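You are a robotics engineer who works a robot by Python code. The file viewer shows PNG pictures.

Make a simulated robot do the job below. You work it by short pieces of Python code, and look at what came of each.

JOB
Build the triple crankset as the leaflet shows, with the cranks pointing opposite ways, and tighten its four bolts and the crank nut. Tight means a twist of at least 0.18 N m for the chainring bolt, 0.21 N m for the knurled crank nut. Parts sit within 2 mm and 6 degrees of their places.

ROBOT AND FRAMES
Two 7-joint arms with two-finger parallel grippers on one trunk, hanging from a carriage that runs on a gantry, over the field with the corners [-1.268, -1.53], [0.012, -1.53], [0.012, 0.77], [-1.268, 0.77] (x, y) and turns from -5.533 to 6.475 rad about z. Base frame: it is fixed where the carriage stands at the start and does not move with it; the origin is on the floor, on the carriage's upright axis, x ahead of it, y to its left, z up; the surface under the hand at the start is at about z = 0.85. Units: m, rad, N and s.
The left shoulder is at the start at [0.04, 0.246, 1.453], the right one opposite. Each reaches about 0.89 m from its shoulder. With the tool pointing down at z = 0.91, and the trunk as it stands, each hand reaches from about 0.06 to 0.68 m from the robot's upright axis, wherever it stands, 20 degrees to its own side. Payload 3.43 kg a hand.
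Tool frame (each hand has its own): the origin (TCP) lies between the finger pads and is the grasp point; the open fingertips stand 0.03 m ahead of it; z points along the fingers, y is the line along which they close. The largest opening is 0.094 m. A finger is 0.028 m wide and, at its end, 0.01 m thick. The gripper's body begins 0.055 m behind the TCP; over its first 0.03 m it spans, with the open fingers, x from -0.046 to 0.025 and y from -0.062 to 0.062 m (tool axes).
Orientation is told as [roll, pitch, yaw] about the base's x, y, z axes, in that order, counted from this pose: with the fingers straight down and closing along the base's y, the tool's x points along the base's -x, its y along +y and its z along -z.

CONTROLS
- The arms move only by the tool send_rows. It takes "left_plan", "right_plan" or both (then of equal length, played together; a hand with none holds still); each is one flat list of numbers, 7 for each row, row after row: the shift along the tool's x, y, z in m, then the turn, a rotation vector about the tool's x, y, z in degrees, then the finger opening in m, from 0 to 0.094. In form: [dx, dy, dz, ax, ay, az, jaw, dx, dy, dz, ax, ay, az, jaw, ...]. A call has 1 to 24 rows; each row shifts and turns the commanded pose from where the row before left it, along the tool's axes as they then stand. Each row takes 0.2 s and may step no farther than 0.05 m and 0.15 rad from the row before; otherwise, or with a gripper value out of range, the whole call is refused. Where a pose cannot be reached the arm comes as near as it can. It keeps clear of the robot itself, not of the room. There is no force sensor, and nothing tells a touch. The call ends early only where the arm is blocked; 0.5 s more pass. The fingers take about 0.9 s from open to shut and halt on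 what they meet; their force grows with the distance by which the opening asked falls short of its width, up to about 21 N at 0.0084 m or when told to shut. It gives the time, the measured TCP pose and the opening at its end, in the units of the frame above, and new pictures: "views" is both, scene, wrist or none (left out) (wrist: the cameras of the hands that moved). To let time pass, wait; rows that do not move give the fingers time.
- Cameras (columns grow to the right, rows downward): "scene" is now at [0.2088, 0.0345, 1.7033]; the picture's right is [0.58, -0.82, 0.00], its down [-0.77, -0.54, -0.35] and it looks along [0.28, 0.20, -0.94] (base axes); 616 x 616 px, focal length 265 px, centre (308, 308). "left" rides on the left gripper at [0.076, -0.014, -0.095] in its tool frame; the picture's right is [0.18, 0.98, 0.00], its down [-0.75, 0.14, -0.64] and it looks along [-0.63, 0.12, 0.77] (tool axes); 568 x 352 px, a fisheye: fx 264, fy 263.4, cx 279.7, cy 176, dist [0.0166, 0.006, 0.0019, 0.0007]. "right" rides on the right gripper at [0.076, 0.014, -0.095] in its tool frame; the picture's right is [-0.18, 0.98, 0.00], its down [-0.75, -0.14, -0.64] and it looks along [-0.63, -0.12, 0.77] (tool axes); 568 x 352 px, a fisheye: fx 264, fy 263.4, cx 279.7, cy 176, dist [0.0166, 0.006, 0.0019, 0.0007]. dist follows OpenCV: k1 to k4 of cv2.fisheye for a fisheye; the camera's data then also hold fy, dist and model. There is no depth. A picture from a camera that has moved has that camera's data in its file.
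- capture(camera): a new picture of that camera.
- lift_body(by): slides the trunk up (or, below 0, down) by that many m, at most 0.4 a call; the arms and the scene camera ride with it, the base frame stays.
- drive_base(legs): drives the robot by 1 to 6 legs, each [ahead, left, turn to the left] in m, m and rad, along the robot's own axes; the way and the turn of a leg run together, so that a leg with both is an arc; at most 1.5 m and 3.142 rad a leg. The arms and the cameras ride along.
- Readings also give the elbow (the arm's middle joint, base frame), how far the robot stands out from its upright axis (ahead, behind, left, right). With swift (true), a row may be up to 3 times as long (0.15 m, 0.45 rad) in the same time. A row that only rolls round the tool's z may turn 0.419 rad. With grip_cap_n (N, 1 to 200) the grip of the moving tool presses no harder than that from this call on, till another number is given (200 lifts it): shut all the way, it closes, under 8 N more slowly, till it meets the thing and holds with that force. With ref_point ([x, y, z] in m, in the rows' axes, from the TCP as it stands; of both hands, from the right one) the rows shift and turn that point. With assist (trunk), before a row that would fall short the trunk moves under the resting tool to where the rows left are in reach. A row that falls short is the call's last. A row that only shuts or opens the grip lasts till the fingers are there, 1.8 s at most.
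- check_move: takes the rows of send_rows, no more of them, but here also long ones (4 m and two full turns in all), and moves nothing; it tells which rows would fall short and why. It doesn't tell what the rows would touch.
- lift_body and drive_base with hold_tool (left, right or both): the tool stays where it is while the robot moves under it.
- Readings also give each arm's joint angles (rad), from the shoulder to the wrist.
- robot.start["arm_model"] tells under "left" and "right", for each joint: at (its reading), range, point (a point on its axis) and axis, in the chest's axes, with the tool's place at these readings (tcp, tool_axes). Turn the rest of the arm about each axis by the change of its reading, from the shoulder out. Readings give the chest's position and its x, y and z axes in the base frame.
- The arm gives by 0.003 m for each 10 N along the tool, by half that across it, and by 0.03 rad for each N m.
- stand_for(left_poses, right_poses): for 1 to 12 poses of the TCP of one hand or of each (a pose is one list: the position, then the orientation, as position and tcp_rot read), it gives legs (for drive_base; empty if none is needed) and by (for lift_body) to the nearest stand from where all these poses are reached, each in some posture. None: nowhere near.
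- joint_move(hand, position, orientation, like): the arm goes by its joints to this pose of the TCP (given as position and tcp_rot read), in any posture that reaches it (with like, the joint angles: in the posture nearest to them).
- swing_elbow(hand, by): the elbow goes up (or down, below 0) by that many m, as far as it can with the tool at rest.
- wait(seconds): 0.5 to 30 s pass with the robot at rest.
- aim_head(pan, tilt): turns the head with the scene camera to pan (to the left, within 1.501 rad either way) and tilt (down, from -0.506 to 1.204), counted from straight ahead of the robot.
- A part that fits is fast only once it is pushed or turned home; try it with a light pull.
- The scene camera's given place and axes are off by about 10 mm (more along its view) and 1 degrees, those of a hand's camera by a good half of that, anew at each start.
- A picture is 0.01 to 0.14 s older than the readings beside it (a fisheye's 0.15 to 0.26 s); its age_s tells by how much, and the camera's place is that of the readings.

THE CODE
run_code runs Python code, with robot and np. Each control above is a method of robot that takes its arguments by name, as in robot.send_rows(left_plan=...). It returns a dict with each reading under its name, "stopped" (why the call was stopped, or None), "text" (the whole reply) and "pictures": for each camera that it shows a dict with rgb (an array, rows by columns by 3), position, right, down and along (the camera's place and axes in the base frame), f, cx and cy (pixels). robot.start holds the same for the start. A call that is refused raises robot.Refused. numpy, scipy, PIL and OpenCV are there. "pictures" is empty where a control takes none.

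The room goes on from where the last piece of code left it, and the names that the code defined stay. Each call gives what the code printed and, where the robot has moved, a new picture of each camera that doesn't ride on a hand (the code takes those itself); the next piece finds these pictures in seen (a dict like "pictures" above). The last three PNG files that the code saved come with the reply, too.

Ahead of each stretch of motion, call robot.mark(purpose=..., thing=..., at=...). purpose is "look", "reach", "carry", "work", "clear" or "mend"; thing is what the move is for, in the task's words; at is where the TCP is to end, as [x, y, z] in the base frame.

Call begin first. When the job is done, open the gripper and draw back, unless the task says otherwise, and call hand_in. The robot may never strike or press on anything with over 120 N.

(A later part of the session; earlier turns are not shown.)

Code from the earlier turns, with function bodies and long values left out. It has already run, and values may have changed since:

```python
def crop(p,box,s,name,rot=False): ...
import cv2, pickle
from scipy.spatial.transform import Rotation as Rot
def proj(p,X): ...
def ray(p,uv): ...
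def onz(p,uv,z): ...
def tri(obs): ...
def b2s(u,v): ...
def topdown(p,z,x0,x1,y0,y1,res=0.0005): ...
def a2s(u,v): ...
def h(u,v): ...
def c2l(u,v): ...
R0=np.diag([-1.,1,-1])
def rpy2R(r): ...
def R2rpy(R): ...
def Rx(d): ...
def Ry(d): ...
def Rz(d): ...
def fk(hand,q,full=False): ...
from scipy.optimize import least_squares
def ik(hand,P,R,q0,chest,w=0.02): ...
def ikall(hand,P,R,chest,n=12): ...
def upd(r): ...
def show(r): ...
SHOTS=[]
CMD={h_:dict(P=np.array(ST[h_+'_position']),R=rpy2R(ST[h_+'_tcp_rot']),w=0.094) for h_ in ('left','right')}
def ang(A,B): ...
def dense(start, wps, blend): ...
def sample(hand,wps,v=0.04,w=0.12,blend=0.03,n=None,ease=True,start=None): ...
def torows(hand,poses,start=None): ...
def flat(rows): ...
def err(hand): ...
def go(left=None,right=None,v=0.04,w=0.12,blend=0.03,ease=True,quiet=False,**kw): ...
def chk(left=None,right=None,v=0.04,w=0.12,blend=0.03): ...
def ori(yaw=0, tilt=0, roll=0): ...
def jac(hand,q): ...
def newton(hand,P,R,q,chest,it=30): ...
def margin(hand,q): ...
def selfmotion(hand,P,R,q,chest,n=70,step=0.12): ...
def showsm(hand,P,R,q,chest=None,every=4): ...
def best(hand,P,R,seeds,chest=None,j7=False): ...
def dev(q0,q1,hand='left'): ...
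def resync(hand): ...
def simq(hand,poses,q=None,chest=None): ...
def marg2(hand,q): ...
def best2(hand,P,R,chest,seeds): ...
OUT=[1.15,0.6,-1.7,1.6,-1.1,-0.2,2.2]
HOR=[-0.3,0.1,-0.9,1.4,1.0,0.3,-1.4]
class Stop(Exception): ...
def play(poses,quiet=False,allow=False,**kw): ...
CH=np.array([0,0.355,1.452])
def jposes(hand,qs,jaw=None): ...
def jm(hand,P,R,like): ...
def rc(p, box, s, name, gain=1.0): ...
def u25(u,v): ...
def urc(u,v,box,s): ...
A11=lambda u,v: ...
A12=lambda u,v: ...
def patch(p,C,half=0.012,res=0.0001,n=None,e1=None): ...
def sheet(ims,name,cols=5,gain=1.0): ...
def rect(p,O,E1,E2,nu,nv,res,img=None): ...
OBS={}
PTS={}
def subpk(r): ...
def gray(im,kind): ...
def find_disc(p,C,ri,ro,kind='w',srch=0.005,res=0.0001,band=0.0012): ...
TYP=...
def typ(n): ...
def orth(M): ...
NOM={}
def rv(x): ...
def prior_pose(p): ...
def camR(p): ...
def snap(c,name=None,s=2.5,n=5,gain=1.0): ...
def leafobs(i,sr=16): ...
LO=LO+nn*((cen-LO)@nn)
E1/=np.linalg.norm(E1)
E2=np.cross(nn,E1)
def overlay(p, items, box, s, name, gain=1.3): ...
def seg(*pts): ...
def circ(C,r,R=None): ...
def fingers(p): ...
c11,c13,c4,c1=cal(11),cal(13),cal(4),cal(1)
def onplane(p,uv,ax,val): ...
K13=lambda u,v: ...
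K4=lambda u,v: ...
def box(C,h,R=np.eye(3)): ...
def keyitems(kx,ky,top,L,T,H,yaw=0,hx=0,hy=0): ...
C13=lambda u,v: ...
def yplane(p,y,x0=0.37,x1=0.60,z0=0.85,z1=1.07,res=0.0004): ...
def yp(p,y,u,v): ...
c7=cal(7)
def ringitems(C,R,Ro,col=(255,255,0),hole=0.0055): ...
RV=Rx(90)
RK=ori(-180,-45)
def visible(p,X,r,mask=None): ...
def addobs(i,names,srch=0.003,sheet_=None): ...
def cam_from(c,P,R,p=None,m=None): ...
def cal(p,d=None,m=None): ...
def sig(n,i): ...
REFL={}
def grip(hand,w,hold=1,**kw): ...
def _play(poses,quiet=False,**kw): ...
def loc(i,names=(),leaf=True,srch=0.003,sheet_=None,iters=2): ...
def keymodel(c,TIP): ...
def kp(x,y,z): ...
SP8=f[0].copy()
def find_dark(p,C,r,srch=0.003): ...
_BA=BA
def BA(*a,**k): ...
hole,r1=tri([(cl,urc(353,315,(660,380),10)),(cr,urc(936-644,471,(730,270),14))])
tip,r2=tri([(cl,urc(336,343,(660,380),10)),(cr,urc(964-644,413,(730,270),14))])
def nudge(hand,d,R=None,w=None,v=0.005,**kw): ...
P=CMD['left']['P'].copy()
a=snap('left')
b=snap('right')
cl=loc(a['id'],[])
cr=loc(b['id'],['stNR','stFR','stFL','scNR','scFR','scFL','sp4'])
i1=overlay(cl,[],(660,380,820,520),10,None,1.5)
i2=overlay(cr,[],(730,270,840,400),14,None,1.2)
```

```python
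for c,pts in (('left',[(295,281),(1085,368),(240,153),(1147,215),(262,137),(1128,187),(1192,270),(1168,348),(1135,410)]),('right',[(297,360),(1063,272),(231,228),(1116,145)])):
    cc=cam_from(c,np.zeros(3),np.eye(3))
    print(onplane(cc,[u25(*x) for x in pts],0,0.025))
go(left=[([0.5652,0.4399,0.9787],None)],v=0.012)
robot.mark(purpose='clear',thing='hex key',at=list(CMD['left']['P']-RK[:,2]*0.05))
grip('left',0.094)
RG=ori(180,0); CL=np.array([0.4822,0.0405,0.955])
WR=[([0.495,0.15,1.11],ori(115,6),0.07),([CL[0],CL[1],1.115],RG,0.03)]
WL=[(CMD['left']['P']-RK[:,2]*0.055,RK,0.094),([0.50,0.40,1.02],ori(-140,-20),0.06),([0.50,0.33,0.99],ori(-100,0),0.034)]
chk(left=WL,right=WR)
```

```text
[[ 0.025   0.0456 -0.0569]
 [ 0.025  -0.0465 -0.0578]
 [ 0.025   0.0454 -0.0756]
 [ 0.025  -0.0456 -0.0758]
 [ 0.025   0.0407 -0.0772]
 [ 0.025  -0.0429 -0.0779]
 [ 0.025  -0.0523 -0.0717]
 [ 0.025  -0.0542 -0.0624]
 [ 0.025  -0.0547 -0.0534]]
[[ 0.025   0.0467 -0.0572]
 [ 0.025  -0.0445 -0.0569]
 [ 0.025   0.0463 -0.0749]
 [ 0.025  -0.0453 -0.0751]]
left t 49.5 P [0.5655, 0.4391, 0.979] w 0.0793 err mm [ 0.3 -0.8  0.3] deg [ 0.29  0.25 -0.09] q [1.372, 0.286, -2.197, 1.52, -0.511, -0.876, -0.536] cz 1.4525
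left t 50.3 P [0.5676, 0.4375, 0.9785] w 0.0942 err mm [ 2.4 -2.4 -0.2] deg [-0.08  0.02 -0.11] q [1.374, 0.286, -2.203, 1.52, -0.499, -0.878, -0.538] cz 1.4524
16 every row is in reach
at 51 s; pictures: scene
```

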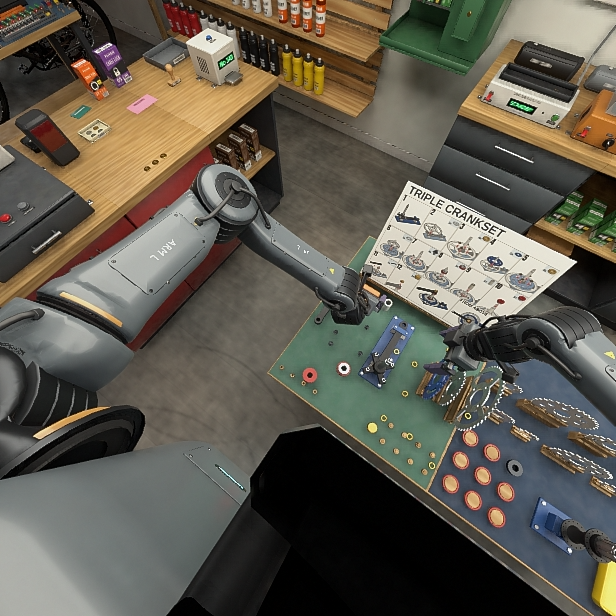

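```python
from scipy.spatial import cKDTree
ZT=0.851; SC=np.mean([PTS[n] for n in ('stFL','stFR','stNL','stNR')],0); print(SC)
def boxpts(lo,hi,st=0.005):
    ax=[np.linspace(a,b,max(2,int(np.ceil((b-a)/st))+1)) for a,b in zip(lo,hi)]; G=np.stack(np.meshgrid(*ax,indexing='ij'),-1).reshape(-1,3)
    return G[(np.isclose(G,lo)|np.isclose(G,hi)).any(1)]
def cylpts(r,z0,z1,st=0.005,c=(0,0)):
    t=np.linspace(0,2*np.pi,max(8,int(2*np.pi*r/st)),endpoint=False); return np.array([[c[0]+r*np.cos(a),c[1]+r*np.sin(a),z] for z in np.linspace(z0,z1,max(2,int((z1-z0)/st)+1)) for a in t])
_GP={}
def gpts(w):
    w=round(w,3)
    if w not in _GP:
        d={}; h_=w/2; mir=lambda X:np.r_[X,X*[1,-1,1]]
        d['tip']=mir(boxpts([-.014,h_,0],[.014,h_+.01,.03],0.003)); d['finger']=mir(boxpts([-.014,h_,-.055],[.014,h_+.017,0]))
        hw=max(.046,h_+.016); d['rail']=boxpts([-.046,-hw,-.085],[.025,hw,-.055]); d['housing']=boxpts([-.046,-.046,-.14],[.035,.046,-.085],0.008)
        d['cam']=boxpts([.055,-.035,-.125],[.10,.035,-.075],0.008); d['wrist']=cylpts(.05,-.24,-.14,0.012)
        _GP[w]=(np.concatenate(list(d.values())),np.concatenate([[k]*len(v) for k,v in d.items()]))
    return _GP[w]
def sdbox(C,h_,R=np.eye(3)):
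    C=np.array(C,float);h_=np.array(h_,float)
    def f(X):
        q=np.abs((X-C)@R)-h_; return np.linalg.norm(np.maximum(q,0),axis=1)+np.minimum(q.max(1),0)
    return f
def sdcyl(C,r,z0,z1,R=None,ri=0):
    def f(X):
        Y=X-np.r_[C[:2],0] if R is None else (X-C)@R
        rr=np.hypot(Y[:,0],Y[:,1]); q=np.c_[np.maximum(rr-r,ri-rr) if ri else rr-r,np.abs(Y[:,2]-(z0+z1)/2)-(z1-z0)/2]; return np.linalg.norm(np.maximum(q,0),axis=1)+np.minimum(q.max(1),0)
    return f
CB=np.array([0.4825,0.138,0.930]); CS=np.array([0.4825,0.0895,0.910])
OB={'table':sdbox([0.54,-0.5,ZT-0.02],[0.33,1.055,0.02]),'spindle':sdcyl(SC,0.0085,0.88,1.007),'hub':sdcyl(SC,0.017,0.86,0.909),'plate':sdbox([0.4925,0.284,0.855],[0.119,0.04,0.0035]),'crank':sdbox([0.51,0.284,0.875],[0.09,0.0113,0.006]),'clamp':sdbox([0.563,0.284,0.872],[0.014,0.027,0.016]),
'ringL':sdcyl(CL,0.0995,-0.0015,0.0015,RV),'ringB':sdcyl(CB,0.0755,-0.0015,0.0015,RV),'ringS':sdcyl(CS,0.055,-0.0015,0.0015,RV),
'rackL':sdbox([0.4825,0.0405,0.869],[0.074,0.011,0.018]),'rackB':sdbox([0.4825,0.138,0.867],[0.058,0.011,0.016]),'rackS':sdbox([0.4825,0.0895,0.865],[0.045,0.011,0.014]),
'holder':sdcyl([0.582,0.4395],0.018,0.85,0.905),'key':sdbox([0.582,0.4395,0.94],[0.0075,0.04,0.036]),'sleeve':sdcyl(PTS['sleeve'],0.0125,0.85,0.894),'cupS':sdcyl(PTS['cupS'],0.0215,0.85,0.8695),'cupR':sdcyl([0.282,0.444],0.0215,0.85,0.8695),'nut':sdcyl([0.2665,0.211],0.015,0.85,0.866),
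'leaflet':sdbox(LO+E1*0.215+E2*0.155+np.cross(E1,E2)*0.005,[0.215,0.16,0.005],np.c_[E1,E2,np.cross(E1,E2)]),'leafbase':sdbox([0.70,0.29,0.885],[0.058,0.215,0.033]),'crank2':sdbox([0.535,0.532,0.857],[0.10,0.018,0.006]),
'other':sdbox([0.58,-0.25,0.90],[0.12,0.20,0.06]),'other2':sdbox([0.33,-0.14,0.858],[0.085,0.12,0.008])}
for n,xy in dict(b1=(0.5183,0.3775),b2=(0.4455,0.4545),b3=(0.403,0.4455),b4=(0.4311,0.3511)).items(): OB[n]=sdcyl(xy,0.0075,0.85,0.867)
for k,(x,y) in enumerate([(x,y) for x in (0.253,0.304) for y in (0.034,0.079,0.124,0.169)]): OB[f'peg{k}']=sdcyl([x,y],0.0075,0.85,0.864)
for n in ('stFL','stFR','stNL','stNR'): OB[n]=sdcyl(PTS[n],0.005,0.885,0.908)
for a_ in (45,135): OB[f'spider{a_}']=sdbox([SC[0],SC[1],0.8865],[0.048,0.009,0.0035],Rz(a_))
def clear(hand,poses,held=None,skip=(),other=None,thr=0.012,sub=3):
    c=CMD[hand]; seq=[(c['P'],c['R'],c['w'])]+list(poses); worst={}
    for k in range(len(seq)-1):
        for t in np.arange(1,sub+1)/sub:
            a_,b_=seq[k],seq[k+1]; P=a_[0]+(b_[0]-a_[0])*t; R=a_[1]@rv(Rot.from_matrix(a_[1].T@b_[1]).as_rotvec()*t); w=a_[2]+(b_[2]-a_[2])*t
            G,lab=gpts(w)
            if held is not None: G=np.r_[G,held]; lab=np.r_[lab,['held']*len(held)]
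            X=P+G@R.T
            for n,f in OB.items():
                if n in skip or f(P[None])[0]>0.3: continue
                d=f(X)
                if n+':held' in skip: d=np.where(lab=='held',1,d)
                j=d.argmin()
                if d[j]<worst.get(n,(thr,))[0]: worst[n]=(round(float(d[j]),4),str(lab[j]),k+1)
            if t==1:
                oh='left' if hand=='right' else 'right'; o=(CMD[oh]['P'],CMD[oh]['R'],CMD[oh]['w']) if other is None else other[min(k,len(other)-1)]
                d=cKDTree(o[0]+gpts(o[2])[0]@o[1].T).query(X)[0]; j=d.argmin()
                if d[j]<worst.get('hand',(0.04,))[0]: worst['hand']=(round(float(d[j]),4),str(lab[j]),k+1)
    print(hand,len(poses),'rows; near:',worst); return worst
def plan(left=None,right=None,v=0.04,w=0.12,blend=0.03,held={},skip=(),check=True,thr=0.012):
    W={h_:x for h_,x in (('left',left),('right',right)) if x}
    N=max(len(sample(h_,x,v,w,blend)) for h_,x in W.items()); PS={h_:sample(h_,x,v,w,blend,N) for h_,x in W.items()}
    for h_ in PS: clear(h_,PS[h_],held.get(h_),skip,PS.get('left' if h_=='right' else 'right'),thr)
    if check:
        idx=np.unique(np.round(np.linspace(0,N-1,min(N,24))).astype(int))
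        print(robot.check_move(**{h_+'_plan':flat(torows(h_,[PS[h_][k] for k in idx])) for h_ in PS})['text'])
    return PS
R8=ori(-90,0)
WL=[(CMD['left']['P']-RK[:,2]*0.055,RK,0.094),([0.505,0.37,1.0],ori(-125,-15),0.06),([0.5025,0.262,0.955],R8,0.032),([0.5025,0.255,0.918],R8,0.032)]
PS=plan(left=WL,right=WR)
```

```text
[0.4172 0.2838 0.9078]
left 18 rows; near: {'key': (0.0066, 'tip', 1), 'crank': (0.0079, 'tip', 18)}
right 18 rows; near: {}
every row is in reach
at 51 s; pictures: scene
```

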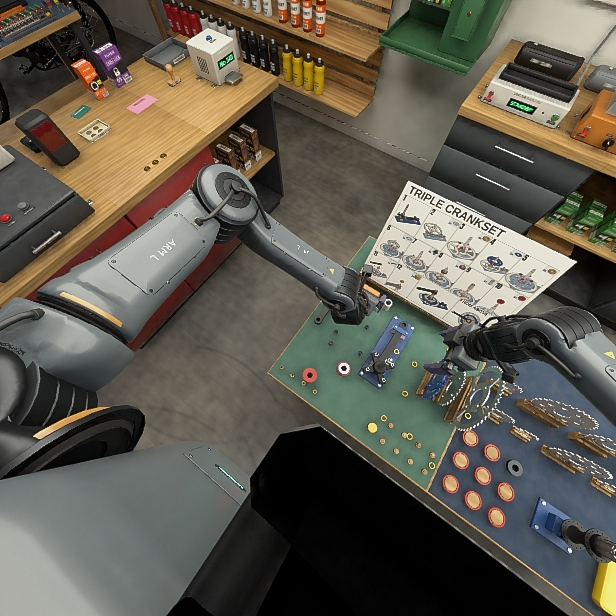

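```python
for P,R in [([0.5025,0.255,0.889],R8),([0.444,0.311,0.93],R8),([0.39,0.311,0.93],R8),([0.444,0.257,0.93],R8),([0.44,0.33,1.09],R8)]:
    print(P,best2('left',P,R,CH,[[1.1,0.2,-1.7,1.0,-1.1,0,0.9]]))
print(robot.check_move(left_plan=flat(torows('left',PS['left']+[(np.array([0.5025,0.255,0.889]),R8,0.03)])))['text'])
```

```text
[0.5025, 0.255, 0.889] [(np.float64(-0.3786889782618625), array([ 1.1151, -0.5587, -2.9023,  0.3607, -0.6037,  0.6853,  1.5695]))]
[0.444, 0.311, 0.93] [(np.float64(0.15274727184380404), array([ 0.9881, -0.0273, -1.4966,  1.0063, -1.3019, -0.5303,  0.9378]))]
[0.39, 0.311, 0.93] [(np.float64(0.1954502508992998), array([ 1.0906,  0.0155, -1.7626,  1.2732, -1.2348, -0.4005,  1.236 ]))]
[0.444, 0.257, 0.93] [(np.float64(-0.028009356991763268), array([ 0.8843, -0.208 , -1.24  ,  0.7511, -1.292 , -0.7717,  0.7271]))]
[0.44, 0.33, 1.09] [(np.float64(0.22852952577517543), array([ 1.6361,  0.0485, -1.9622,  1.5573, -1.1836,  0.0705,  1.5096]))]
left hand would fall short: row 17, 18 (row 17: the arm would meet the other arm; short by 0.024 m and 0.052 rad; the last pose is in reach with the trunk moved by -0.15 m; with assist the robot looks for a place from which the rows are in reach)
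at 51 s; pictures: scene
```

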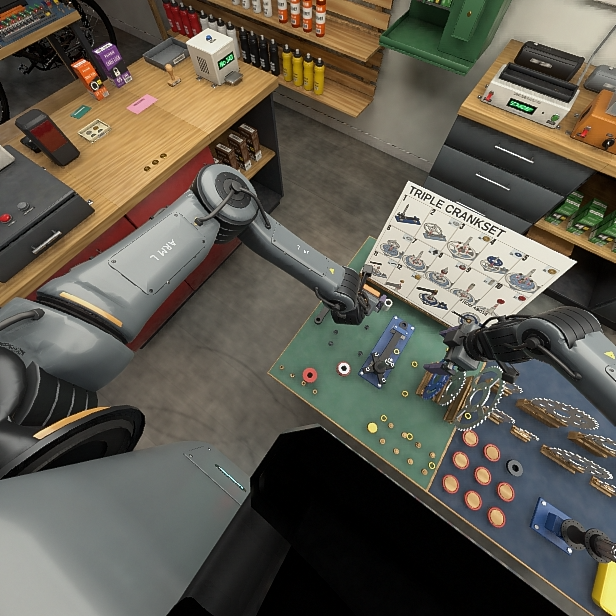

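```python
RH=Ry(-86)@Rz(90)@R0
KL=[('sp8',[0.5025,0.255,0.889]),('NR',[0.39,0.257,0.93]),('FRkey',[0.444,0.257,1.01]),('obs',[0.44,0.33,1.10]),('sleeve',[0.62,0.364,0.895]),('top',[0.417,0.284,1.10]),('cupR',[0.282,0.444,0.885]),('cupRup',[0.30,0.42,1.02]),('crank',[0.53,0.53,0.885])]
KR=[('ringup',[0.482,0.04,1.09],R0),('sp1',[0.607,0.122,0.882],R0),('sp6',[0.279,0.027,0.882],R0),('sp6up',[0.29,0.06,1.0],R0),('FL',[0.444,0.311,0.93],R0),('NLup',[0.39,0.311,1.04],R0),('hor',[0.347,0.284,0.905],RH),('horup',[0.347,0.284,1.05],RH)]
for bx,by,bz in [(0,0.355,1.452),(0,0.355,1.39),(0,0.355,1.34),(0,0.30,1.452),(0,0.30,1.39),(0,0.30,1.34),(0,0.26,1.39)]:
    ch=np.array([bx,by,bz])
    print(ch,'L',' '.join(f"{n} {best2('left',P,R0,ch,[OUT])[0][0]:.2f}" for n,P in KL),'| R',' '.join(f"{n} {best2('right',P,R,ch,[HOR if n[:3]=='hor' else OUT])[0][0]:.2f}" for n,P,R in KR))
```

```text
[0.    0.355 1.452] L sp8 -0.38 NR 0.05 FRkey 0.03 obs 0.24 sleeve -9.00 top 0.13 cupR 0.47 cupRup 0.37 crank 0.48 | R ringup 0.32 sp1 0.10 sp6 0.64 sp6up 0.33 FL 0.35 NLup 0.37 hor 0.18 horup 0.32
[0.    0.355 1.39 ] L sp8 -0.12 NR 0.07 FRkey 0.04 obs 0.23 sleeve -0.47 top 0.14 cupR 0.39 cupRup 0.32 crank 0.45 | R ringup 0.28 sp1 0.40 sp6 0.47 sp6up 0.19 FL 0.36 NLup 0.38 hor 0.26 horup 0.31
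[0.    0.355 1.34 ] L sp8 -0.11 NR 0.07 FRkey 0.05 obs 0.25 sleeve -0.15 top 0.14 cupR 0.37 cupRup 0.25 crank 0.45 | R ringup 0.26 sp1 0.39 sp6 0.34 sp6up 0.09 FL 0.35 NLup 0.39 hor 0.29 horup 0.27
[0.    0.3   1.452] L sp8 -0.02 NR 0.20 FRkey 0.17 obs 0.35 sleeve -9.00 top 0.26 cupR 0.48 cupRup 0.36 crank 0.51 | R ringup 0.35 sp1 -0.03 sp6 0.62 sp6up 0.32 FL 0.24 NLup 0.27 hor 0.03 horup 0.19
[0.   0.3  1.39] L sp8 0.05 NR 0.19 FRkey 0.17 obs 0.34 sleeve -0.08 top 0.27 cupR 0.41 cupRup 0.25 crank 0.48 | R ringup 0.30 sp1 0.30 sp6 0.44 sp6up 0.17 FL 0.25 NLup 0.25 hor 0.13 horup 0.18
[0.   0.3  1.34] L sp8 0.10 NR 0.20 FRkey 0.19 obs 0.37 sleeve 0.02 top 0.27 cupR 0.35 cupRup 0.16 crank 0.43 | R ringup 0.30 sp1 0.37 sp6 0.31 sp6up 0.08 FL 0.24 NLup 0.28 hor 0.18 horup 0.16
[0.   0.26 1.39] L sp8 0.18 NR 0.28 FRkey 0.28 obs 0.42 sleeve 0.05 top 0.33 cupR 0.45 cupRup 0.20 crank 0.50 | R ringup 0.31 sp1 0.18 sp6 0.44 sp6up 0.19 FL 0.15 NLup 0.18 hor 0.03 horup 0.10
at 51 s; pictures: none, as the robot has not moved
```

```python
WL=[(CMD['left']['P']-RK[:,2]*0.055,RK,0.094),([0.505,0.385,1.01],ori(-125,-15),0.06),([0.5025,0.33,1.0],R8,0.032)]
PS=plan(left=WL,right=WR)
robot.mark(purpose='reach',thing='freed spacer (left hand) and large chainring (right hand)',at=[0.5025,0.255,0.889])
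play(PS)
r=upd(robot.drive_base(legs=[[0,-0.045,0]],hold_tool='both')); print(r['stopped'],r['robot x, y, heading'],[l for l in r['text'].split('\n') if 'short' in l])
r=upd(robot.lift_body(by=-0.08,hold_tool='both')); print(r['text'])
print(err('left'),err('right'))
CH=np.array([0,0.31,1.372])
a=snap('left','a.png'); b=snap('right','b.png')
```

```text
left 17 rows; near: {'key': (0.0066, 'tip', 1)}
right 17 rows; near: {}
every row is in reach
left t 55.1 P [0.5038, 0.328, 0.9999] w 0.0324 err mm [ 1.3 -2.  -0.1] deg [0.11 0.17 0.1 ] q [1.274, -0.04, -1.721, 0.993, -1.297, -0.175, 1.031] cz 1.451
right t 55.1 P [0.4836, 0.0414, 1.1153] w 0.0346 err mm [1.4 0.9 0.3] deg [ 0.11 -0.23  0.03] q [1.806, 0.859, -2.133, 1.756, -1.164, 0.082, -0.698] cz 1.451
None [-0.0035, 0.3136, 0.002] []
time: 58.6
left_position: [0.5046, 0.3287, 0.9999]
left_tcp_rot: [-0.003, 0.002, -1.569]
left_width: 0.0324
left_joint angles: [1.396, 0.143, -1.648, 1.285, -1.428, -0.138, 1.14]
left_elbow: [0.3738, 0.5743, 1.3102]
right_position: [0.4835, 0.0414, 1.1158]
right_tcp_rot: [-0.002, 0.003, -3.141]
right_width: 0.0304
right_joint angles: [1.941, 0.794, -2.061, 1.834, -1.288, 0.19, -0.565]
right_elbow: [0.2871, -0.1578, 1.4522]
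trunk travel left (down, up): [-0.684, 0.097]
robot x, y, heading: [-0.0035, 0.3135, 0.002]
stands out: [0.587, 0.094, 0.333, 0.55]
chest position: [0.0004, 0.3112, 1.3724]
chest axes: [[1.0, 0.0033, -0.0001], [-0.0033, 1.0, 0.0], [0.0001, 0.0, 1.0]]
head pan, tilt: [0.616, 1.218]
(array([ 2.1, -1.3, -0.1]), array([0.1144, 0.172 , 0.1031])) (array([1.3, 0.9, 0.8]), array([ 0.1146, -0.1719,  0.0341]))
shot 32 left
shot 33 right
at 59 s; pictures: scene, a.png, b.png
```

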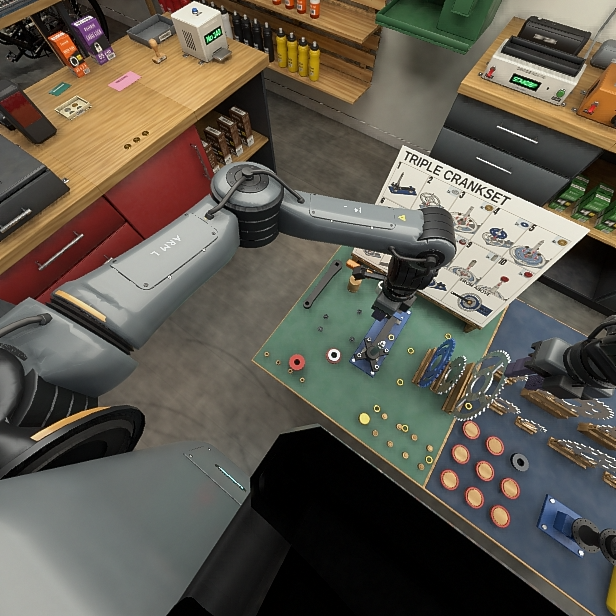

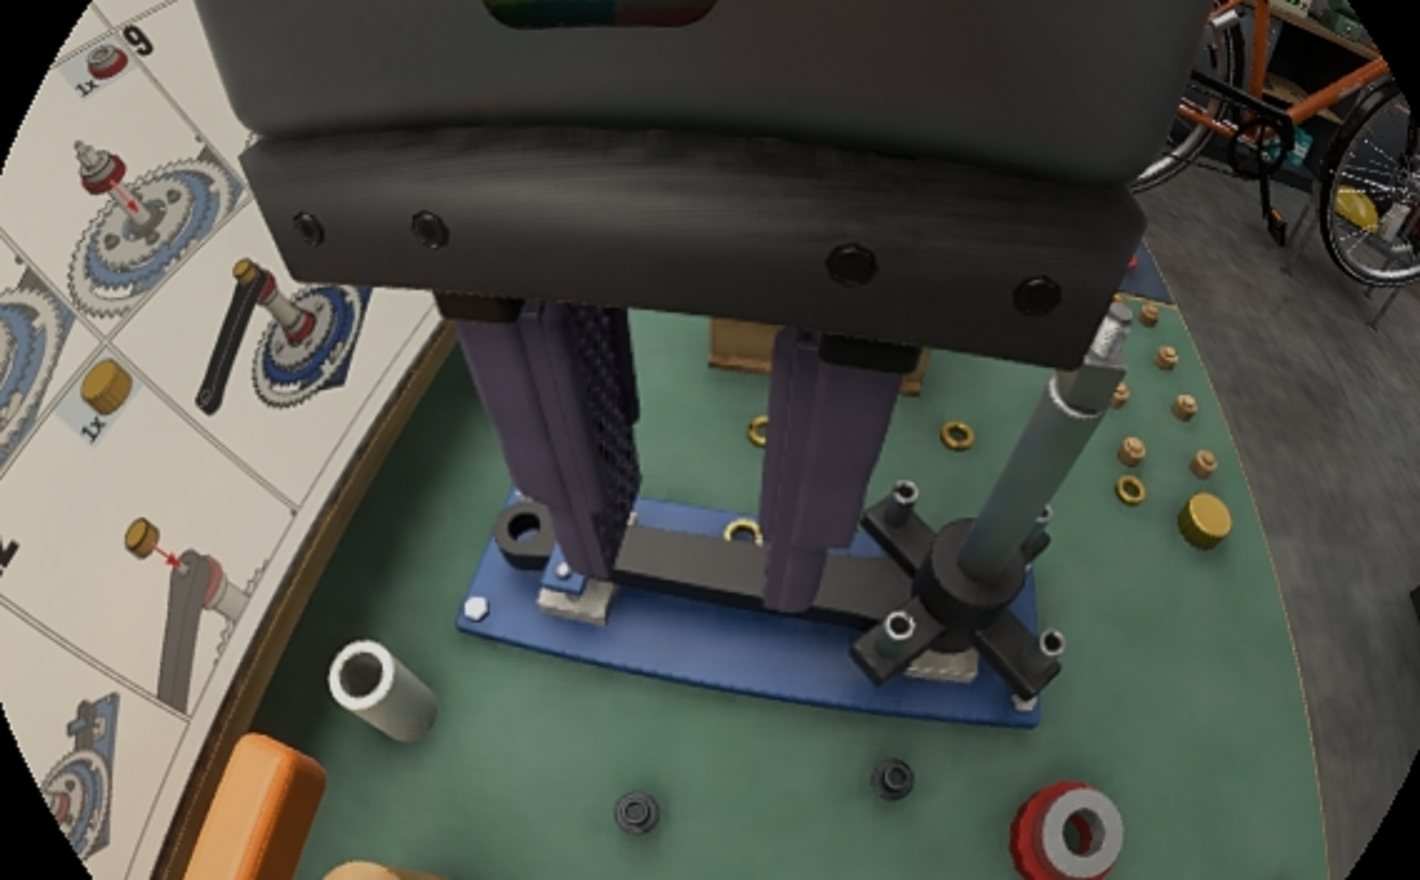

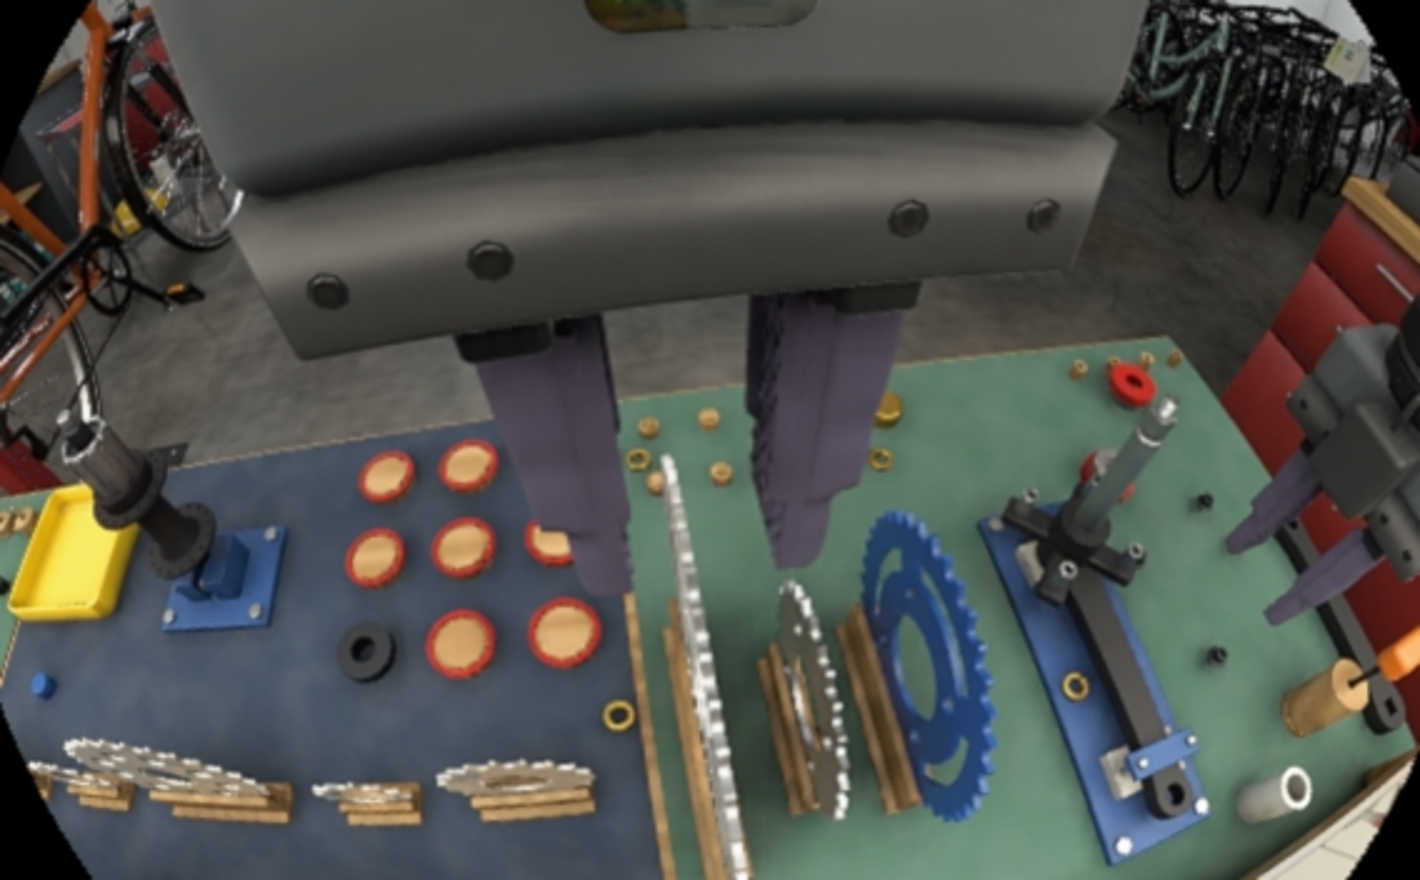

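```python
c32,c33=cal(32),cal(33)
PTS['sp7']=onz(c33,u25(619,714),0.8549)[0]; OBS['sp7']={}
PTS['p8']=SP8.copy(); OBS['p8']={}; TYP['p8']=TYP['sp']
PTS['nut']=onz(c32,u25(1207,517),0.865)[0]; OBS['nut']={}; TYP['nut']=(0,0.013,'brass')
ims=[]
loc(32,['stFL','stNL','stFR','scFL','sleeve','cupS','sp3','sp4'],sheet_=ims,srch=0.004)
loc(33,['stFL','stFR','stNR','scNR','scFR','scFL','sleeve','sp4','sp6','sp7','p8'],leaf=False,sheet_=ims,srch=0.005)
addobs(23,['p8'],sheet_=ims)
sheet(ims,'a.png',9)
for i in (21,25,29,31,28,20):
    for n in OBS: OBS[n].pop(i,None)
OBS.pop('nut')
BA(False); [leafobs(i) for i in (1,2,3,4,13,14,15,16,17,18,19,23,24,30,32)]; BA()
rc(SHOTS[32],(1000,280,1200,480),12,'b.png',1.4); rc(SHOTS[33],(1080,360,1240,520),14,'c.png',1.2)
```

```text
loc 32 13 rms 0.18 max 0.38 stFL d [-0.3 -0.6  1.2  0.2 -1.1 -0.5] true-cmd [ 1.7 -2.4  0.8] [2.4 0.7 2.9]
loc 33 11 rms 0.49 max 1.21 sp7 d [-0.2 -1.1  0.2 -0.4 -0.4  1.4] true-cmd [1.5 0.5 1.6] [ 1.  -2.6  1.2]
left [-0.8  -4.49 -4.52  1.87 -0.47 -4.32  2.78 -1.01  0.19  0.62 -0.36] 
  +- [0.36 0.28 0.55 1.68 1.56 1.51 1.41 0.65 0.61 0.45 0.77]
right [ 3.23 -4.84 -5.43  0.05  8.65 -5.78  2.12 -0.91  0.04  0.31 -0.34] 
  +- [0.43 0.38 0.63 1.87 1.62 1.58 1.32 0.6  0.69 0.54 0.61]
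left [-0.78 -4.52 -4.54  1.92 -0.38 -4.29  2.87 -0.99  0.16  0.58 -0.43] 
  +- [0.36 0.28 0.55 1.68 1.56 1.51 1.41 0.65 0.61 0.45 0.77]
right [ 3.24 -4.85 -5.43  0.07  8.66 -5.79  2.12 -0.98  0.03  0.29 -0.36] 
  +- [0.43 0.38 0.63 1.87 1.62 1.58 1.32 0.6  0.69 0.54 0.61]
1 left 36 rms 0.09 max 0.22 stFL [ 0.3  0.1 -0.2  0.8 -0.4 -1.2] 
2 right 33 rms 0.07 max 0.16 sp1 [ 0.4 -0.6 -0.8 -0.2  0.3 -0.8] 
3 right 49 rms 0.07 max 0.25 scFR [-0.9  0.  -1.2 -0.1  0.6  0.7] 
4 left 34 rms 0.12 max 0.48 kh [-0.2  1.  -0.2  0.3  1.1  1.3] 
7 right 36 rms 0.08 max 0.19 L55 [-0.6 -0.7 -0.5 -1.9  0.3  0. ] 
9 right 44 rms 0.11 max 0.31 L35 [-0.3  0.5  0.1 -0.3 -0.9  0.5] 
10 left 34 rms 0.05 max 0.12 L15 [-0.2 -0.4 -0.6  0.5  0.2 -1.7] 
11 left 13 rms 0.16 max 0.26 scNR [ 0.8 -0.4  0.4 -0.8 -0.6  1.2] 
13 left 17 rms 0.17 max 0.52 scFL [ 0.3  0.6 -1.   0.9 -1.4 -0.3] ('true-cmd', array([ 0.7, -0.6, -1.3]), array([ 0.3, -2.6, -2.9]))
14 right 21 rms 0.14 max 0.32 scFR [ 0.7  0.   0.   1.  -1.2  0.6] ('true-cmd', array([ 0.6, -1. ,  0.6]), array([ 5.8, -2.9, -0.6]))
15 left 20 rms 0.09 max 0.16 L50 [-0.1 -0.3 -0.9 -2.8  1.   4.4] ('true-cmd', array([-0.4, -1.1, -0.2]), array([ 0.3, -1.8,  4. ]))
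16 right 21 rms 0.12 max 0.42 scFL [-0.6  0.   1.   0.2  0.6 -1.3] ('true-cmd', array([1. , 0.5, 1.1]), array([ 2.8,  0.2, -1.1]))
17 left 15 rms 0.07 max 0.14 sp1 [-0.2  1.  -1.2  0.8  0.5 -0.2] ('true-cmd', array([-1.5, -0.6, -0.1]), array([ 0.2,  2.1, -0.4]))
18 left 5 rms 0.08 max 0.12 L45 [ 0.1 -0.1  0.8 -0.1  0.3  0.1] ('true-cmd', array([-1. ,  0.2,  0.7]), array([0.3, 1.4, 0.8]))
19 right 24 rms 0.11 max 0.29 scFL [-0.   0.   0.5 -0.6  1.4  0.1] ('true-cmd', array([1.3, 0.5, 0.8]), array([1.7, 0.7, 0. ]))
23 right 25 rms 0.10 max 0.34 scFL [-0.   0.1  0.5 -0.7  1.2 -0.1] ('true-cmd', array([1.4, 0.6, 0.7]), array([ 1.8,  0.6, -0.1]))
24 left 29 rms 0.08 max 0.16 L48 [ 0.9  0.3  2.5  0.6 -1.  -1.8] ('true-cmd', array([ 0.4, -0.3,  1.9]), array([ 5.3, -1.4, -5.1]))
30 left 23 rms 0.04 max 0.08 L36 [-0.1  0.   0.1  1.6 -0.  -1.1] ('true-cmd', array([-0.1, -1. , -1.5]), array([ 4. , -0.6, -4.6]))
32 left 13 rms 0.08 max 0.12 L48 [-0.1 -0.6  0.4 -0.3 -0.5  0.1] ('true-cmd', array([ 1.9, -2.5,  0. ]), array([1.9, 1.3, 3.5]))
33 right 11 rms 0.24 max 0.52 p8 [-0.1 -0.7  0.4  0.2 -0.6  1.4] ('true-cmd', array([1.6, 0.9, 1.8]), array([ 1.6, -2.8,  1.2]))
stFL [0.4441 0.3109 0.907 ] [0.2 0.2 0.4]
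stNL [0.3905 0.3108 0.907 ] [0.3 0.3 0.5]
stNR [0.3905 0.257  0.907 ] [0.3 0.3 0.4]
stFR [0.4442 0.2573 0.907 ] [0.2 0.2 0.4]
scNL [0.3815 0.3148 0.8609] [0.4 0.4 0.5]
scFL [0.603  0.3155 0.8609] [0.3 0.2 0.5]
scFR [0.6031 0.2535 0.8609] [0.3 0.2 0.5]
sp1 [0.6063 0.1221 0.8541] [0.3 0.3 0.5]
sp2 [0.5028 0.1929 0.8541] [0.4 0.5 0.5]
cupS [0.36   0.3682 0.8684] [0.3 0.3 0.5]
sleeve [0.6198 0.3637 0.8932] [0.3 0.2 0.5]
scNR [0.3814 0.2528 0.8609] [0.3 0.3 0.5]
kh [0.5816 0.4395 0.9048] [0.8 0.4 0.9]
sp3 [0.4058 0.1762 0.8541] [0.4 0.5 0.5]
sp4 [0.3089 0.1944 0.8541] [0.4 0.4 0.5]
sp6 [0.2795 0.0268 0.8541] [0.6 0.6 0.5]
sp7 [ 0.4569 -0.0042  0.8541] [0.6 0.6 0.5]
p8 [0.5024 0.2601 0.863 ] [0.3 2.2 3.4]
at 59 s; pictures: a.png, b.png, c.png
```

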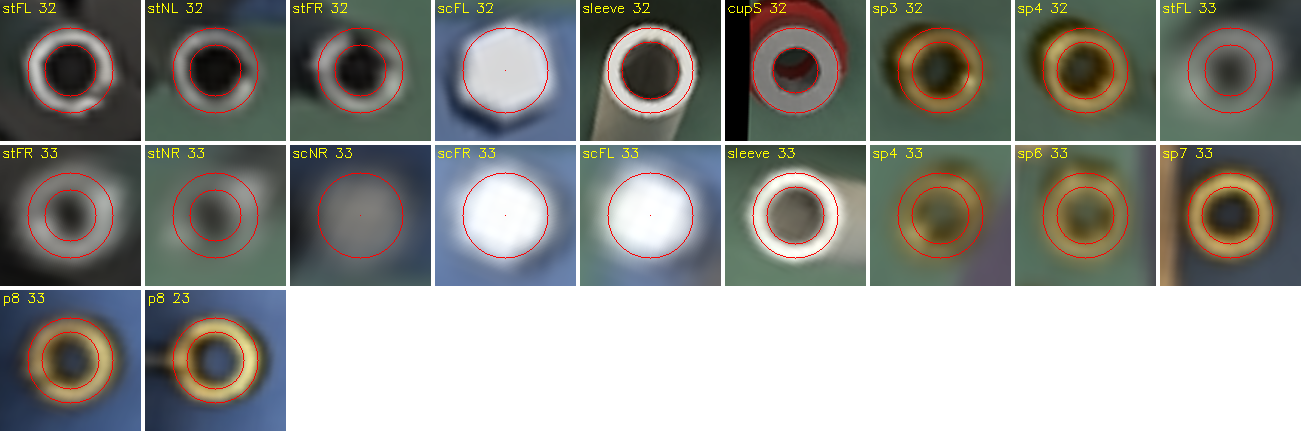

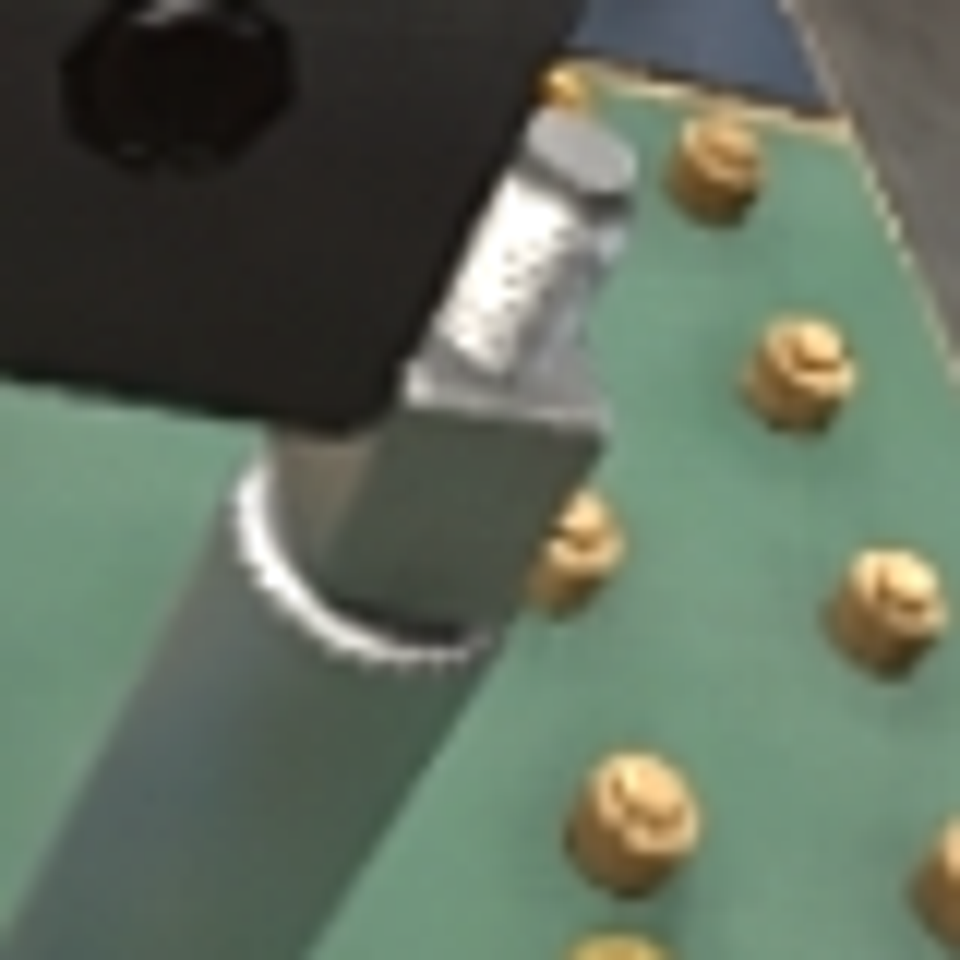

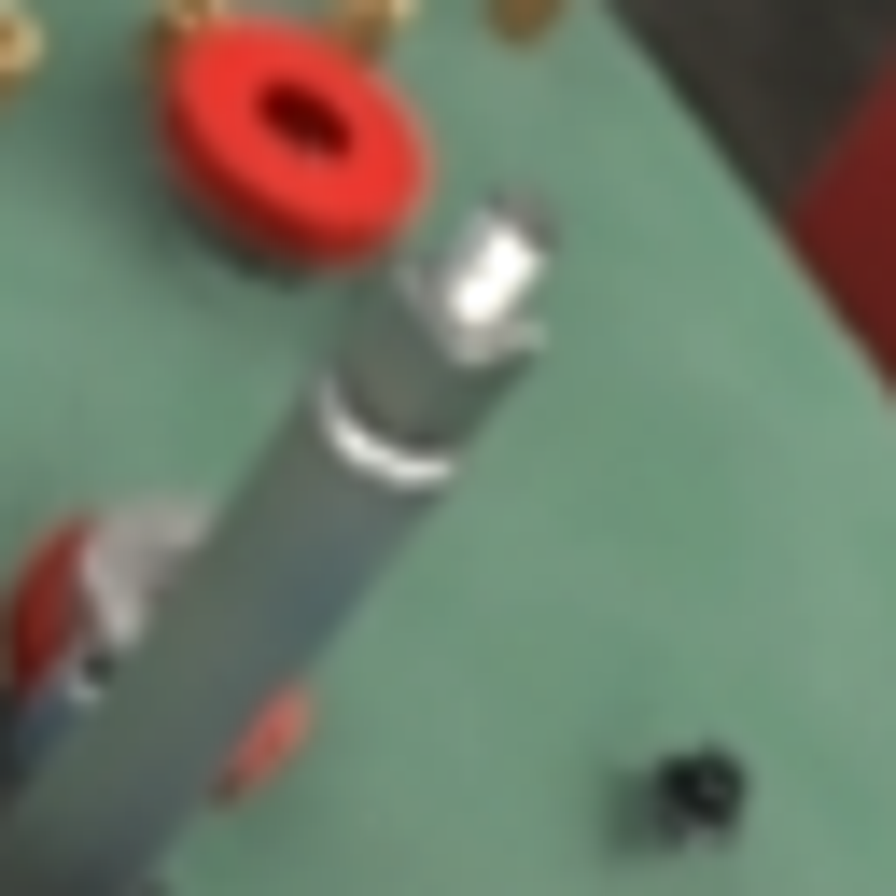

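```python
from scipy.ndimage import map_coordinates, gaussian_filter1d
def edges(p,C,r,R=None,pol=-1,kind='w',span=0.0012,n=72,arc=None,img=None):
    # edge points of a circle; pol=-1: darker outward
    R=np.eye(3) if R is None else R; t=np.linspace(0,2*np.pi,n,endpoint=False) if arc is None else np.radians(np.linspace(arc[0],arc[1],n))
    s=np.linspace(-span,span,49); D=np.c_[np.cos(t),np.sin(t),0*t]@R.T
    X=np.array(C)+D[:,None,:]*(r+s)[None,:,None]; uv=proj(p,X.reshape(-1,3)); g=gray(p['rgb'],kind) if img is None else img
    v=map_coordinates(g,[uv[:,1],uv[:,0]],order=3,mode='nearest').reshape(len(t),-1); d=gaussian_filter1d(v,2,axis=1,order=1,mode='nearest')*(pol if pol else 1)/(s[1]-s[0])/1000
    if not pol: d=np.abs(d)
    k=d[:,2:-2].argmax(1)+2; i=np.arange(len(t)); den=d[i,k-1]-2*d[i,k]+d[i,k+1]; off=np.where(den<0,(d[i,k-1]-d[i,k+1])/(2*den-1e-12),0)
    rr=r+s[k]+np.clip(off,-1,1)*(s[1]-s[0]); w=d[i,k]*((k>2)&(k<46))
    return t,rr,w,D
def fitcirc(p,C,r,R=None,pol=-1,kind='w',span=0.0012,arc=None,fixr=False,it=3,minw=3):
    C=np.array(C,float); R_=np.eye(3) if R is None else R
    for k in range(it):
        t,rr,w,D=edges(p,C,r,R,pol,kind,span,72,arc); w=np.clip(w,0,np.percentile(w,70)); w[w<minw]=0
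        if (w>0).sum()<8: return None
        A=np.c_[np.cos(t),np.sin(t),np.ones(len(t))*(0 if fixr else 1)]; x=np.zeros(3); ww=w.copy()
        for j in range(6):
            x=np.linalg.lstsq(A*np.sqrt(ww)[:,None],(rr-r)*np.sqrt(ww),rcond=None)[0]; e=rr-r-A@x; ww=w/(1+(e/0.00015)**2)
        C=C+R_@np.r_[x[:2],0]; r=r+x[2]
    return C,r,float(np.sqrt((ww*e**2).sum()/ww.sum()))
for i in (24,28,30):
    SHOTS[i].pop('P0',None) if i==28 else None
    for nm,c in (('vis',cal(i)),('read',cal(i,np.zeros(6))),('cmd',cam_from('left',SHOTS[i]['cmd']['P'],SHOTS[i]['cmd']['R'],SHOTS[i]))):
        print(i,nm,fitcirc(c,[0.582,0.4395,0.9045],0.018,None,-1,'brass',0.002,(100,290)))
```

```text
24 vis (array([0.5822, 0.4394, 0.9045]), np.float64(0.017961353322242964), 0.00010255721039671669)
24 read (array([0.5809, 0.4392, 0.9045]), np.float64(0.01778524757508926), 0.00010199937303043451)
24 cmd (array([0.5814, 0.4392, 0.9045]), np.float64(0.01784454015110127), 0.00010273068713296988)
28 vis (array([0.5809, 0.4395, 0.9045]), np.float64(0.017516062131777817), 0.00012187770540546376)
28 read (array([0.5809, 0.4395, 0.9045]), np.float64(0.017516062131777817), 0.00012187770540546376)
28 cmd (array([0.5813, 0.4401, 0.9045]), np.float64(0.017517326840185424), 0.00012167651864885744)
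30 vis (array([0.5818, 0.4394, 0.9045]), np.float64(0.017736455944155533), 0.00012423908388944989)
30 read (array([0.5819, 0.4392, 0.9045]), np.float64(0.01773362992608334), 0.00012426399039716584)
30 cmd (array([0.582 , 0.4399, 0.9045]), np.float64(0.0178530948371754), 0.00012477655175833414)
at 59 s; pictures: none, as the robot has not moved
```

```python
def track(i,j,uv,hw=12,sr=8):
    A=cv2.cvtColor(SHOTS[i]['rgb'],cv2.COLOR_RGB2GRAY).astype(np.float32);B=cv2.cvtColor(SHOTS[j]['rgb'],cv2.COLOR_RGB2GRAY).astype(np.float32); u,v=int(uv[0]),int(uv[1])
    pk=subpk(cv2.matchTemplate(B[v-hw-sr:v+hw+sr+1,u-hw-sr:u+hw+sr+1],A[v-hw:v+hw+1,u-hw:u+hw+1],cv2.TM_CCOEFF_NORMED)); return None if pk is None else np.round([pk[0]-sr,pk[1]-sr,pk[2]],2)
for j in (26,28,30,17): print(j,[track(24,j,u25(*x)) for x in [(308,228),(430,228),(852,265),(1037,296)]])
for i in (24,28,30):
    leafobs(i); ns=[n for n in OBS if i in OBS[n]]; X=np.array([PTS[n] for n in ns]); UV=np.array([OBS[n][i] for n in ns]); cm=SHOTS[i]['cmd']
    s=least_squares(lambda d:(proj(cam_from('left',cm['P']+d[:3],rv(d[3:])@cm['R']),X)-UV).ravel(),np.zeros(6),x_scale=1e-3)
    print(i,len(ns),np.round(s.x*1000,1),np.round(np.sqrt(np.diag(np.linalg.inv(s.jac.T@s.jac)))*0.07*1000,2),np.sqrt((s.fun**2).mean()),'cam pos',cam_from('left',cm['P']+s.x[:3],rv(s.x[3:])@cm['R'])['position'],SHOTS[i]['position'],SHOTS[i]['P'],cm['P'],SHOTS[i]['st']['chest position'],SHOTS[i]['q'])
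```

```text
26 [array([-0., -0.,  1.]), array([-0., -0.,  1.]), array([-0., -0.,  1.]), array([0.  , 0.01, 1.  ])]
28 [array([ 0.  , -0.01,  1.  ]), array([0., 0., 1.]), array([ 0.  , -0.01,  1.  ]), array([0., 0., 1.])]
30 [array([-0.01, -0.  ,  1.  ]), array([ 0.  , -0.01,  1.  ]), array([-0.  , -0.01,  1.  ]), array([0., 0., 1.])]
17 [array([-0.01,  0.01,  1.  ]), array([0., 0., 1.]), array([ 0.  , -0.01,  1.  ]), array([0.01, 0.01, 1.  ])]
24 29 [ 0.4 -0.4  2.3  6.1  0.5 -4.9] [0.06 0.03 0.11 0.26 0.7  0.2 ] 0.04170075524131407 cam pos [0.5505 0.4559 1.1566] [0.5532 0.4513 1.1513] [0.5664 0.4375 1.0297] [0.5668 0.4382 1.0307] [-0.0003, 0.3554, 1.452] [ 1.44   0.347 -2.101  1.641 -0.668 -0.895 -0.483]
28 26 [-0.1 -0.8  0.6  3.2 -0.3 -4.1] [0.07 0.03 0.13 0.27 0.9  0.2 ] 0.043477703119348544 cam pos [0.5473 0.456  1.1493] [0.5497 0.451  1.1457] [0.5651 0.4381 1.0257] [0.5642 0.4385 1.0252] [-0.0002, 0.3554, 1.4521] [ 1.433  0.346 -2.107  1.639 -0.661 -0.904 -0.483]
30 23 [-0.1 -1.  -1.4  4.5 -0.8 -4.5] [0.09 0.03 0.16 0.29 1.36 0.22] 0.026767531105626845 cam pos [0.5473 0.4566 1.1404] [0.5505 0.4525 1.137 ] [0.5651 0.4382 1.0171] [0.5643 0.4394 1.0182] [-0.0011, 0.3547, 1.4524] [ 1.428  0.33  -2.14   1.618 -0.625 -0.897 -0.485]
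at 59 s; pictures: none, as the robot has not moved
```

```python
for i in (13,15,17,18,24,28,30,32,14,16,19,23,33):
    p=SHOTS[i]; c=p['cam']; pf,rf=fk(c,p['q']); st=p['st']; ca=np.array(st['chest axes']).T; cm=p['cmd']; v=cal(i)
    t,Rm=NOM[c]; Rc=orth(camR(p))@Rm.T
    print(i,c,'vis',np.round((v['P']-cm['P'])*1000,1),'tcp',np.round((p['P']-cm['P'])*1000,1),'cam',np.round((p['position']-p['R0']@t-cm['P'])*1000,1),'fk',np.round((ca@pf+st['chest position']-cm['P'])*1000,1),'| rot vis',np.round(Rot.from_matrix(v['R']@cm['R'].T).as_rotvec()*1000,1),'tcp',np.round(Rot.from_matrix(p['R']@cm['R'].T).as_rotvec()*1000,1),'cam',np.round(Rot.from_matrix(Rc@cm['R'].T).as_rotvec()*1000,1),'fk',np.round(Rot.from_matrix(orth(ca@rf)@cm['R'].T).as_rotvec()*1000,1))
```

```text
13 left vis [ 0.7 -0.6 -1.3] tcp [1.3 0.  0. ] cam [-0.4 -2.4 -0.5] fk [ 0.9 -2.2 -1. ] | rot vis [ 0.3 -2.6 -2.9] tcp [-0.9 -1.9 -2.5] cam [-0.4 -0.6 -2.7] fk [-0.5 -2.3 -3.9]
15 left vis [-0.4 -1.1 -0.2] tcp [ 0.4 -0.1  1. ] cam [-1.1 -1.6  0.5] fk [-0.4  0.2 -0.3] | rot vis [ 0.3 -1.8  4. ] tcp [ 3.5 -2.6  0.9] cam [ 2.8 -3.1 -1.8] fk [ 4.6 -2.8  0.4]
17 left vis [-1.5 -0.6 -0.1] tcp [-1.2 -1.2  1. ] cam [-1.3 -2.1  1.2] fk [0.1 0.9 1.9] | rot vis [ 0.2  2.1 -0.4] tcp [-0.7  2.4 -0.1] cam [-0.6  0.8 -0.4] fk [-1.  -0.1 -0.1]
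18 left vis [-1.   0.2  0.7] tcp [-0.5  1.   0.4] cam [-1.9 -0.5 -0.5] fk [-0.7 -0.4 -1.3] | rot vis [0.3 1.4 0.8] tcp [1.  0.8 0.3] cam [-0.2  1.4  1.2] fk [-0.1  0.3  0.4]
24 left vis [ 0.4 -0.3  1.9] tcp [-0.4 -0.7 -1. ] cam [-0.5 -0.6 -0.3] fk [ 0.3 -0.8  0.7] | rot vis [ 5.3 -1.4 -5.1] tcp [ 3.5 -0.6 -3.1] cam [ 5.9 -0.2 -3.7] fk [ 2.5  1.1 -5.8]
28 left vis [-0.3 -0.9  0.1] tcp [ 0.9 -0.4  0.5] cam [-1.5 -1.4 -0.4] fk [1.3 0.4 2.3] | rot vis [ 2.9  0.2 -3. ] tcp [ 3.5 -0.6 -3.1] cam [ 2.2  1.  -2.9] fk [ 4.8 -1.  -1.8]
30 left vis [-0.1 -1.  -1.5] tcp [ 0.8 -1.2 -1.1] cam [-0.7 -0.8 -2.1] fk [-0.3 -0.7 -1.4] | rot vis [ 4.  -0.6 -4.6] tcp [ 3.5 -0.6 -3.1] cam [ 1.3 -0.6 -4.1] fk [ 4.6  0.5 -2.6]
32 left vis [ 1.9 -2.5  0. ] tcp [ 2.1 -1.3 -0.1] cam [ 1.9 -2.4 -0.7] fk [ 2.2 -0.4 -1.7] | rot vis [1.9 1.3 3.5] tcp [2.  3.  1.8] cam [2.5 0.6 5. ] fk [4.  1.  4.1]
14 right vis [ 0.6 -1.   0.6] tcp [ 0.  -2.3 -0.2] cam [-0.2  0.2  1.5] fk [-1.4 -1.6 -1.1] | rot vis [ 5.8 -2.9 -0.6] tcp [ 5.1 -1.8 -1.1] cam [ 4.4 -1.6 -1.4] fk [ 4.3  0.8 -0.3]
16 right vis [1.  0.5 1.1] tcp [ 1.5  0.7 -0.2] cam [1.6 0.3 0.6] fk [0.5 1.3 0.2] | rot vis [ 2.8  0.2 -1.1] tcp [ 3.6 -0.9  0.1] cam [1.6 0.1 0.3] fk [1.9 1.7 0.8]
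19 right vis [1.3 0.5 0.8] tcp [ 1.3  0.6 -0.1] cam [1.5 0.2 0.6] fk [ 0.9  1.1 -0. ] | rot vis [1.7 0.7 0. ] tcp [ 3.6 -0.9  0.1] cam [ 1.  -0.4 -0.2] fk [ 2.3 -1.   1.3]
23 right vis [1.4 0.6 0.7] tcp [ 1.4  0.6 -0.1] cam [1.5 0.2 0.6] fk [ 0.9  1.1 -0.1] | rot vis [ 1.8  0.6 -0.1] tcp [ 3.6 -0.9  0.1] cam [ 1.3 -0.4 -0.2] fk [ 2.4 -1.1  1.3]
33 right vis [1.6 0.9 1.8] tcp [1.3 0.9 0.8] cam [2.2 2.2 2.1] fk [ 2.1  1.7 -0.4] | rot vis [ 1.6 -2.8  1.2] tcp [ 2.  -3.   0.6] cam [ 0.8 -1.3 -0.9] fk [ 3.  -3.1  1.8]
at 59 s; pictures: none, as the robot has not moved
```

```python
c11o,c4o,c7o,c13o=c11,c4,c7,c13
c11,c4,c7,c13,c32,c33,c14,c15,c17=[cal(i) for i in (11,4,7,13,32,33,14,15,17)]
print(tri([(c11,yp(c11o,.028,207,240)),(c4,yp(c4o,.028,797-578,249)),(c7,yp(c7o,.028,235,815-554))]))
print(tri([(c11,yp(c11o,.028,345,240)),(c4,yp(c4o,.028,935-578,249))]))
print(tri([(c11,yp(c11o,.128,342,310)),(c4,yp(c4o,.128,934-578,318))]))
print('spindle top',tri([(c32,urc(581,150,(1000,280),12)),(c33,urc(520,205,(1080,360),14))]))
ZT=0.850
CL=np.array([0.4822,0.0405,0.9535]);CB=np.array([0.4825,0.138,0.9285]); CS=np.array([0.4825,0.0895,0.9085])
it=[]
for C,r_ in((CL,0.0995),(CB,0.0755),(CS,0.055)):
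    for dy in (-0.0015,0.0015): it.append((circ(C+[0,dy,0],r_,RV),(255,0,0) if dy>0 else (0,255,0)))
overlay(c33,it,(560,420,1020,880),6,'a.png',1.1)
def spindle(z1=0.981,z2=0.993,z3=1.004,h=0.0058):
    C=np.r_[SC[:2],0]; Y=(255,255,0)
    return [(circ(C+[0,0,z1],0.0085),Y),(circ(C+[0,0,z3],0.004),Y),(circ(C+[0,0,0.908],0.0085),Y),(circ(C+[0,0,0.908],0.017),Y)]+[(x,Y) for x in box(C+[0,0,(z1+z2)/2],np.array([h,h,(z2-z1)/2]))]
SC=np.mean([PTS[n] for n in ('stFL','stFR','stNL','stNR')],0); print(SC)
overlay(c32,spindle(),(880,280,1180,660),7,'b.png',1.3)
```

```text
(array([0.5093, 0.0429, 0.981 ]), [array([ 0.11, -0.07]), array([-0.14,  0.05]), array([ 0.02, -0.05])])
(array([0.4558, 0.0438, 0.9817]), [array([ 0.1 , -0.02]), array([-0.09, -0.02])])
(array([0.456 , 0.1405, 0.9561]), [array([ 0.12, -0.03]), array([-0.1 , -0.02])])
spindle top (array([0.4168, 0.2834, 1.0193]), [array([-0.61,  0.2 ]), array([-0.03, -0.31])])
[0.4173 0.284  0.907 ]
at 59 s; pictures: a.png, b.png
```

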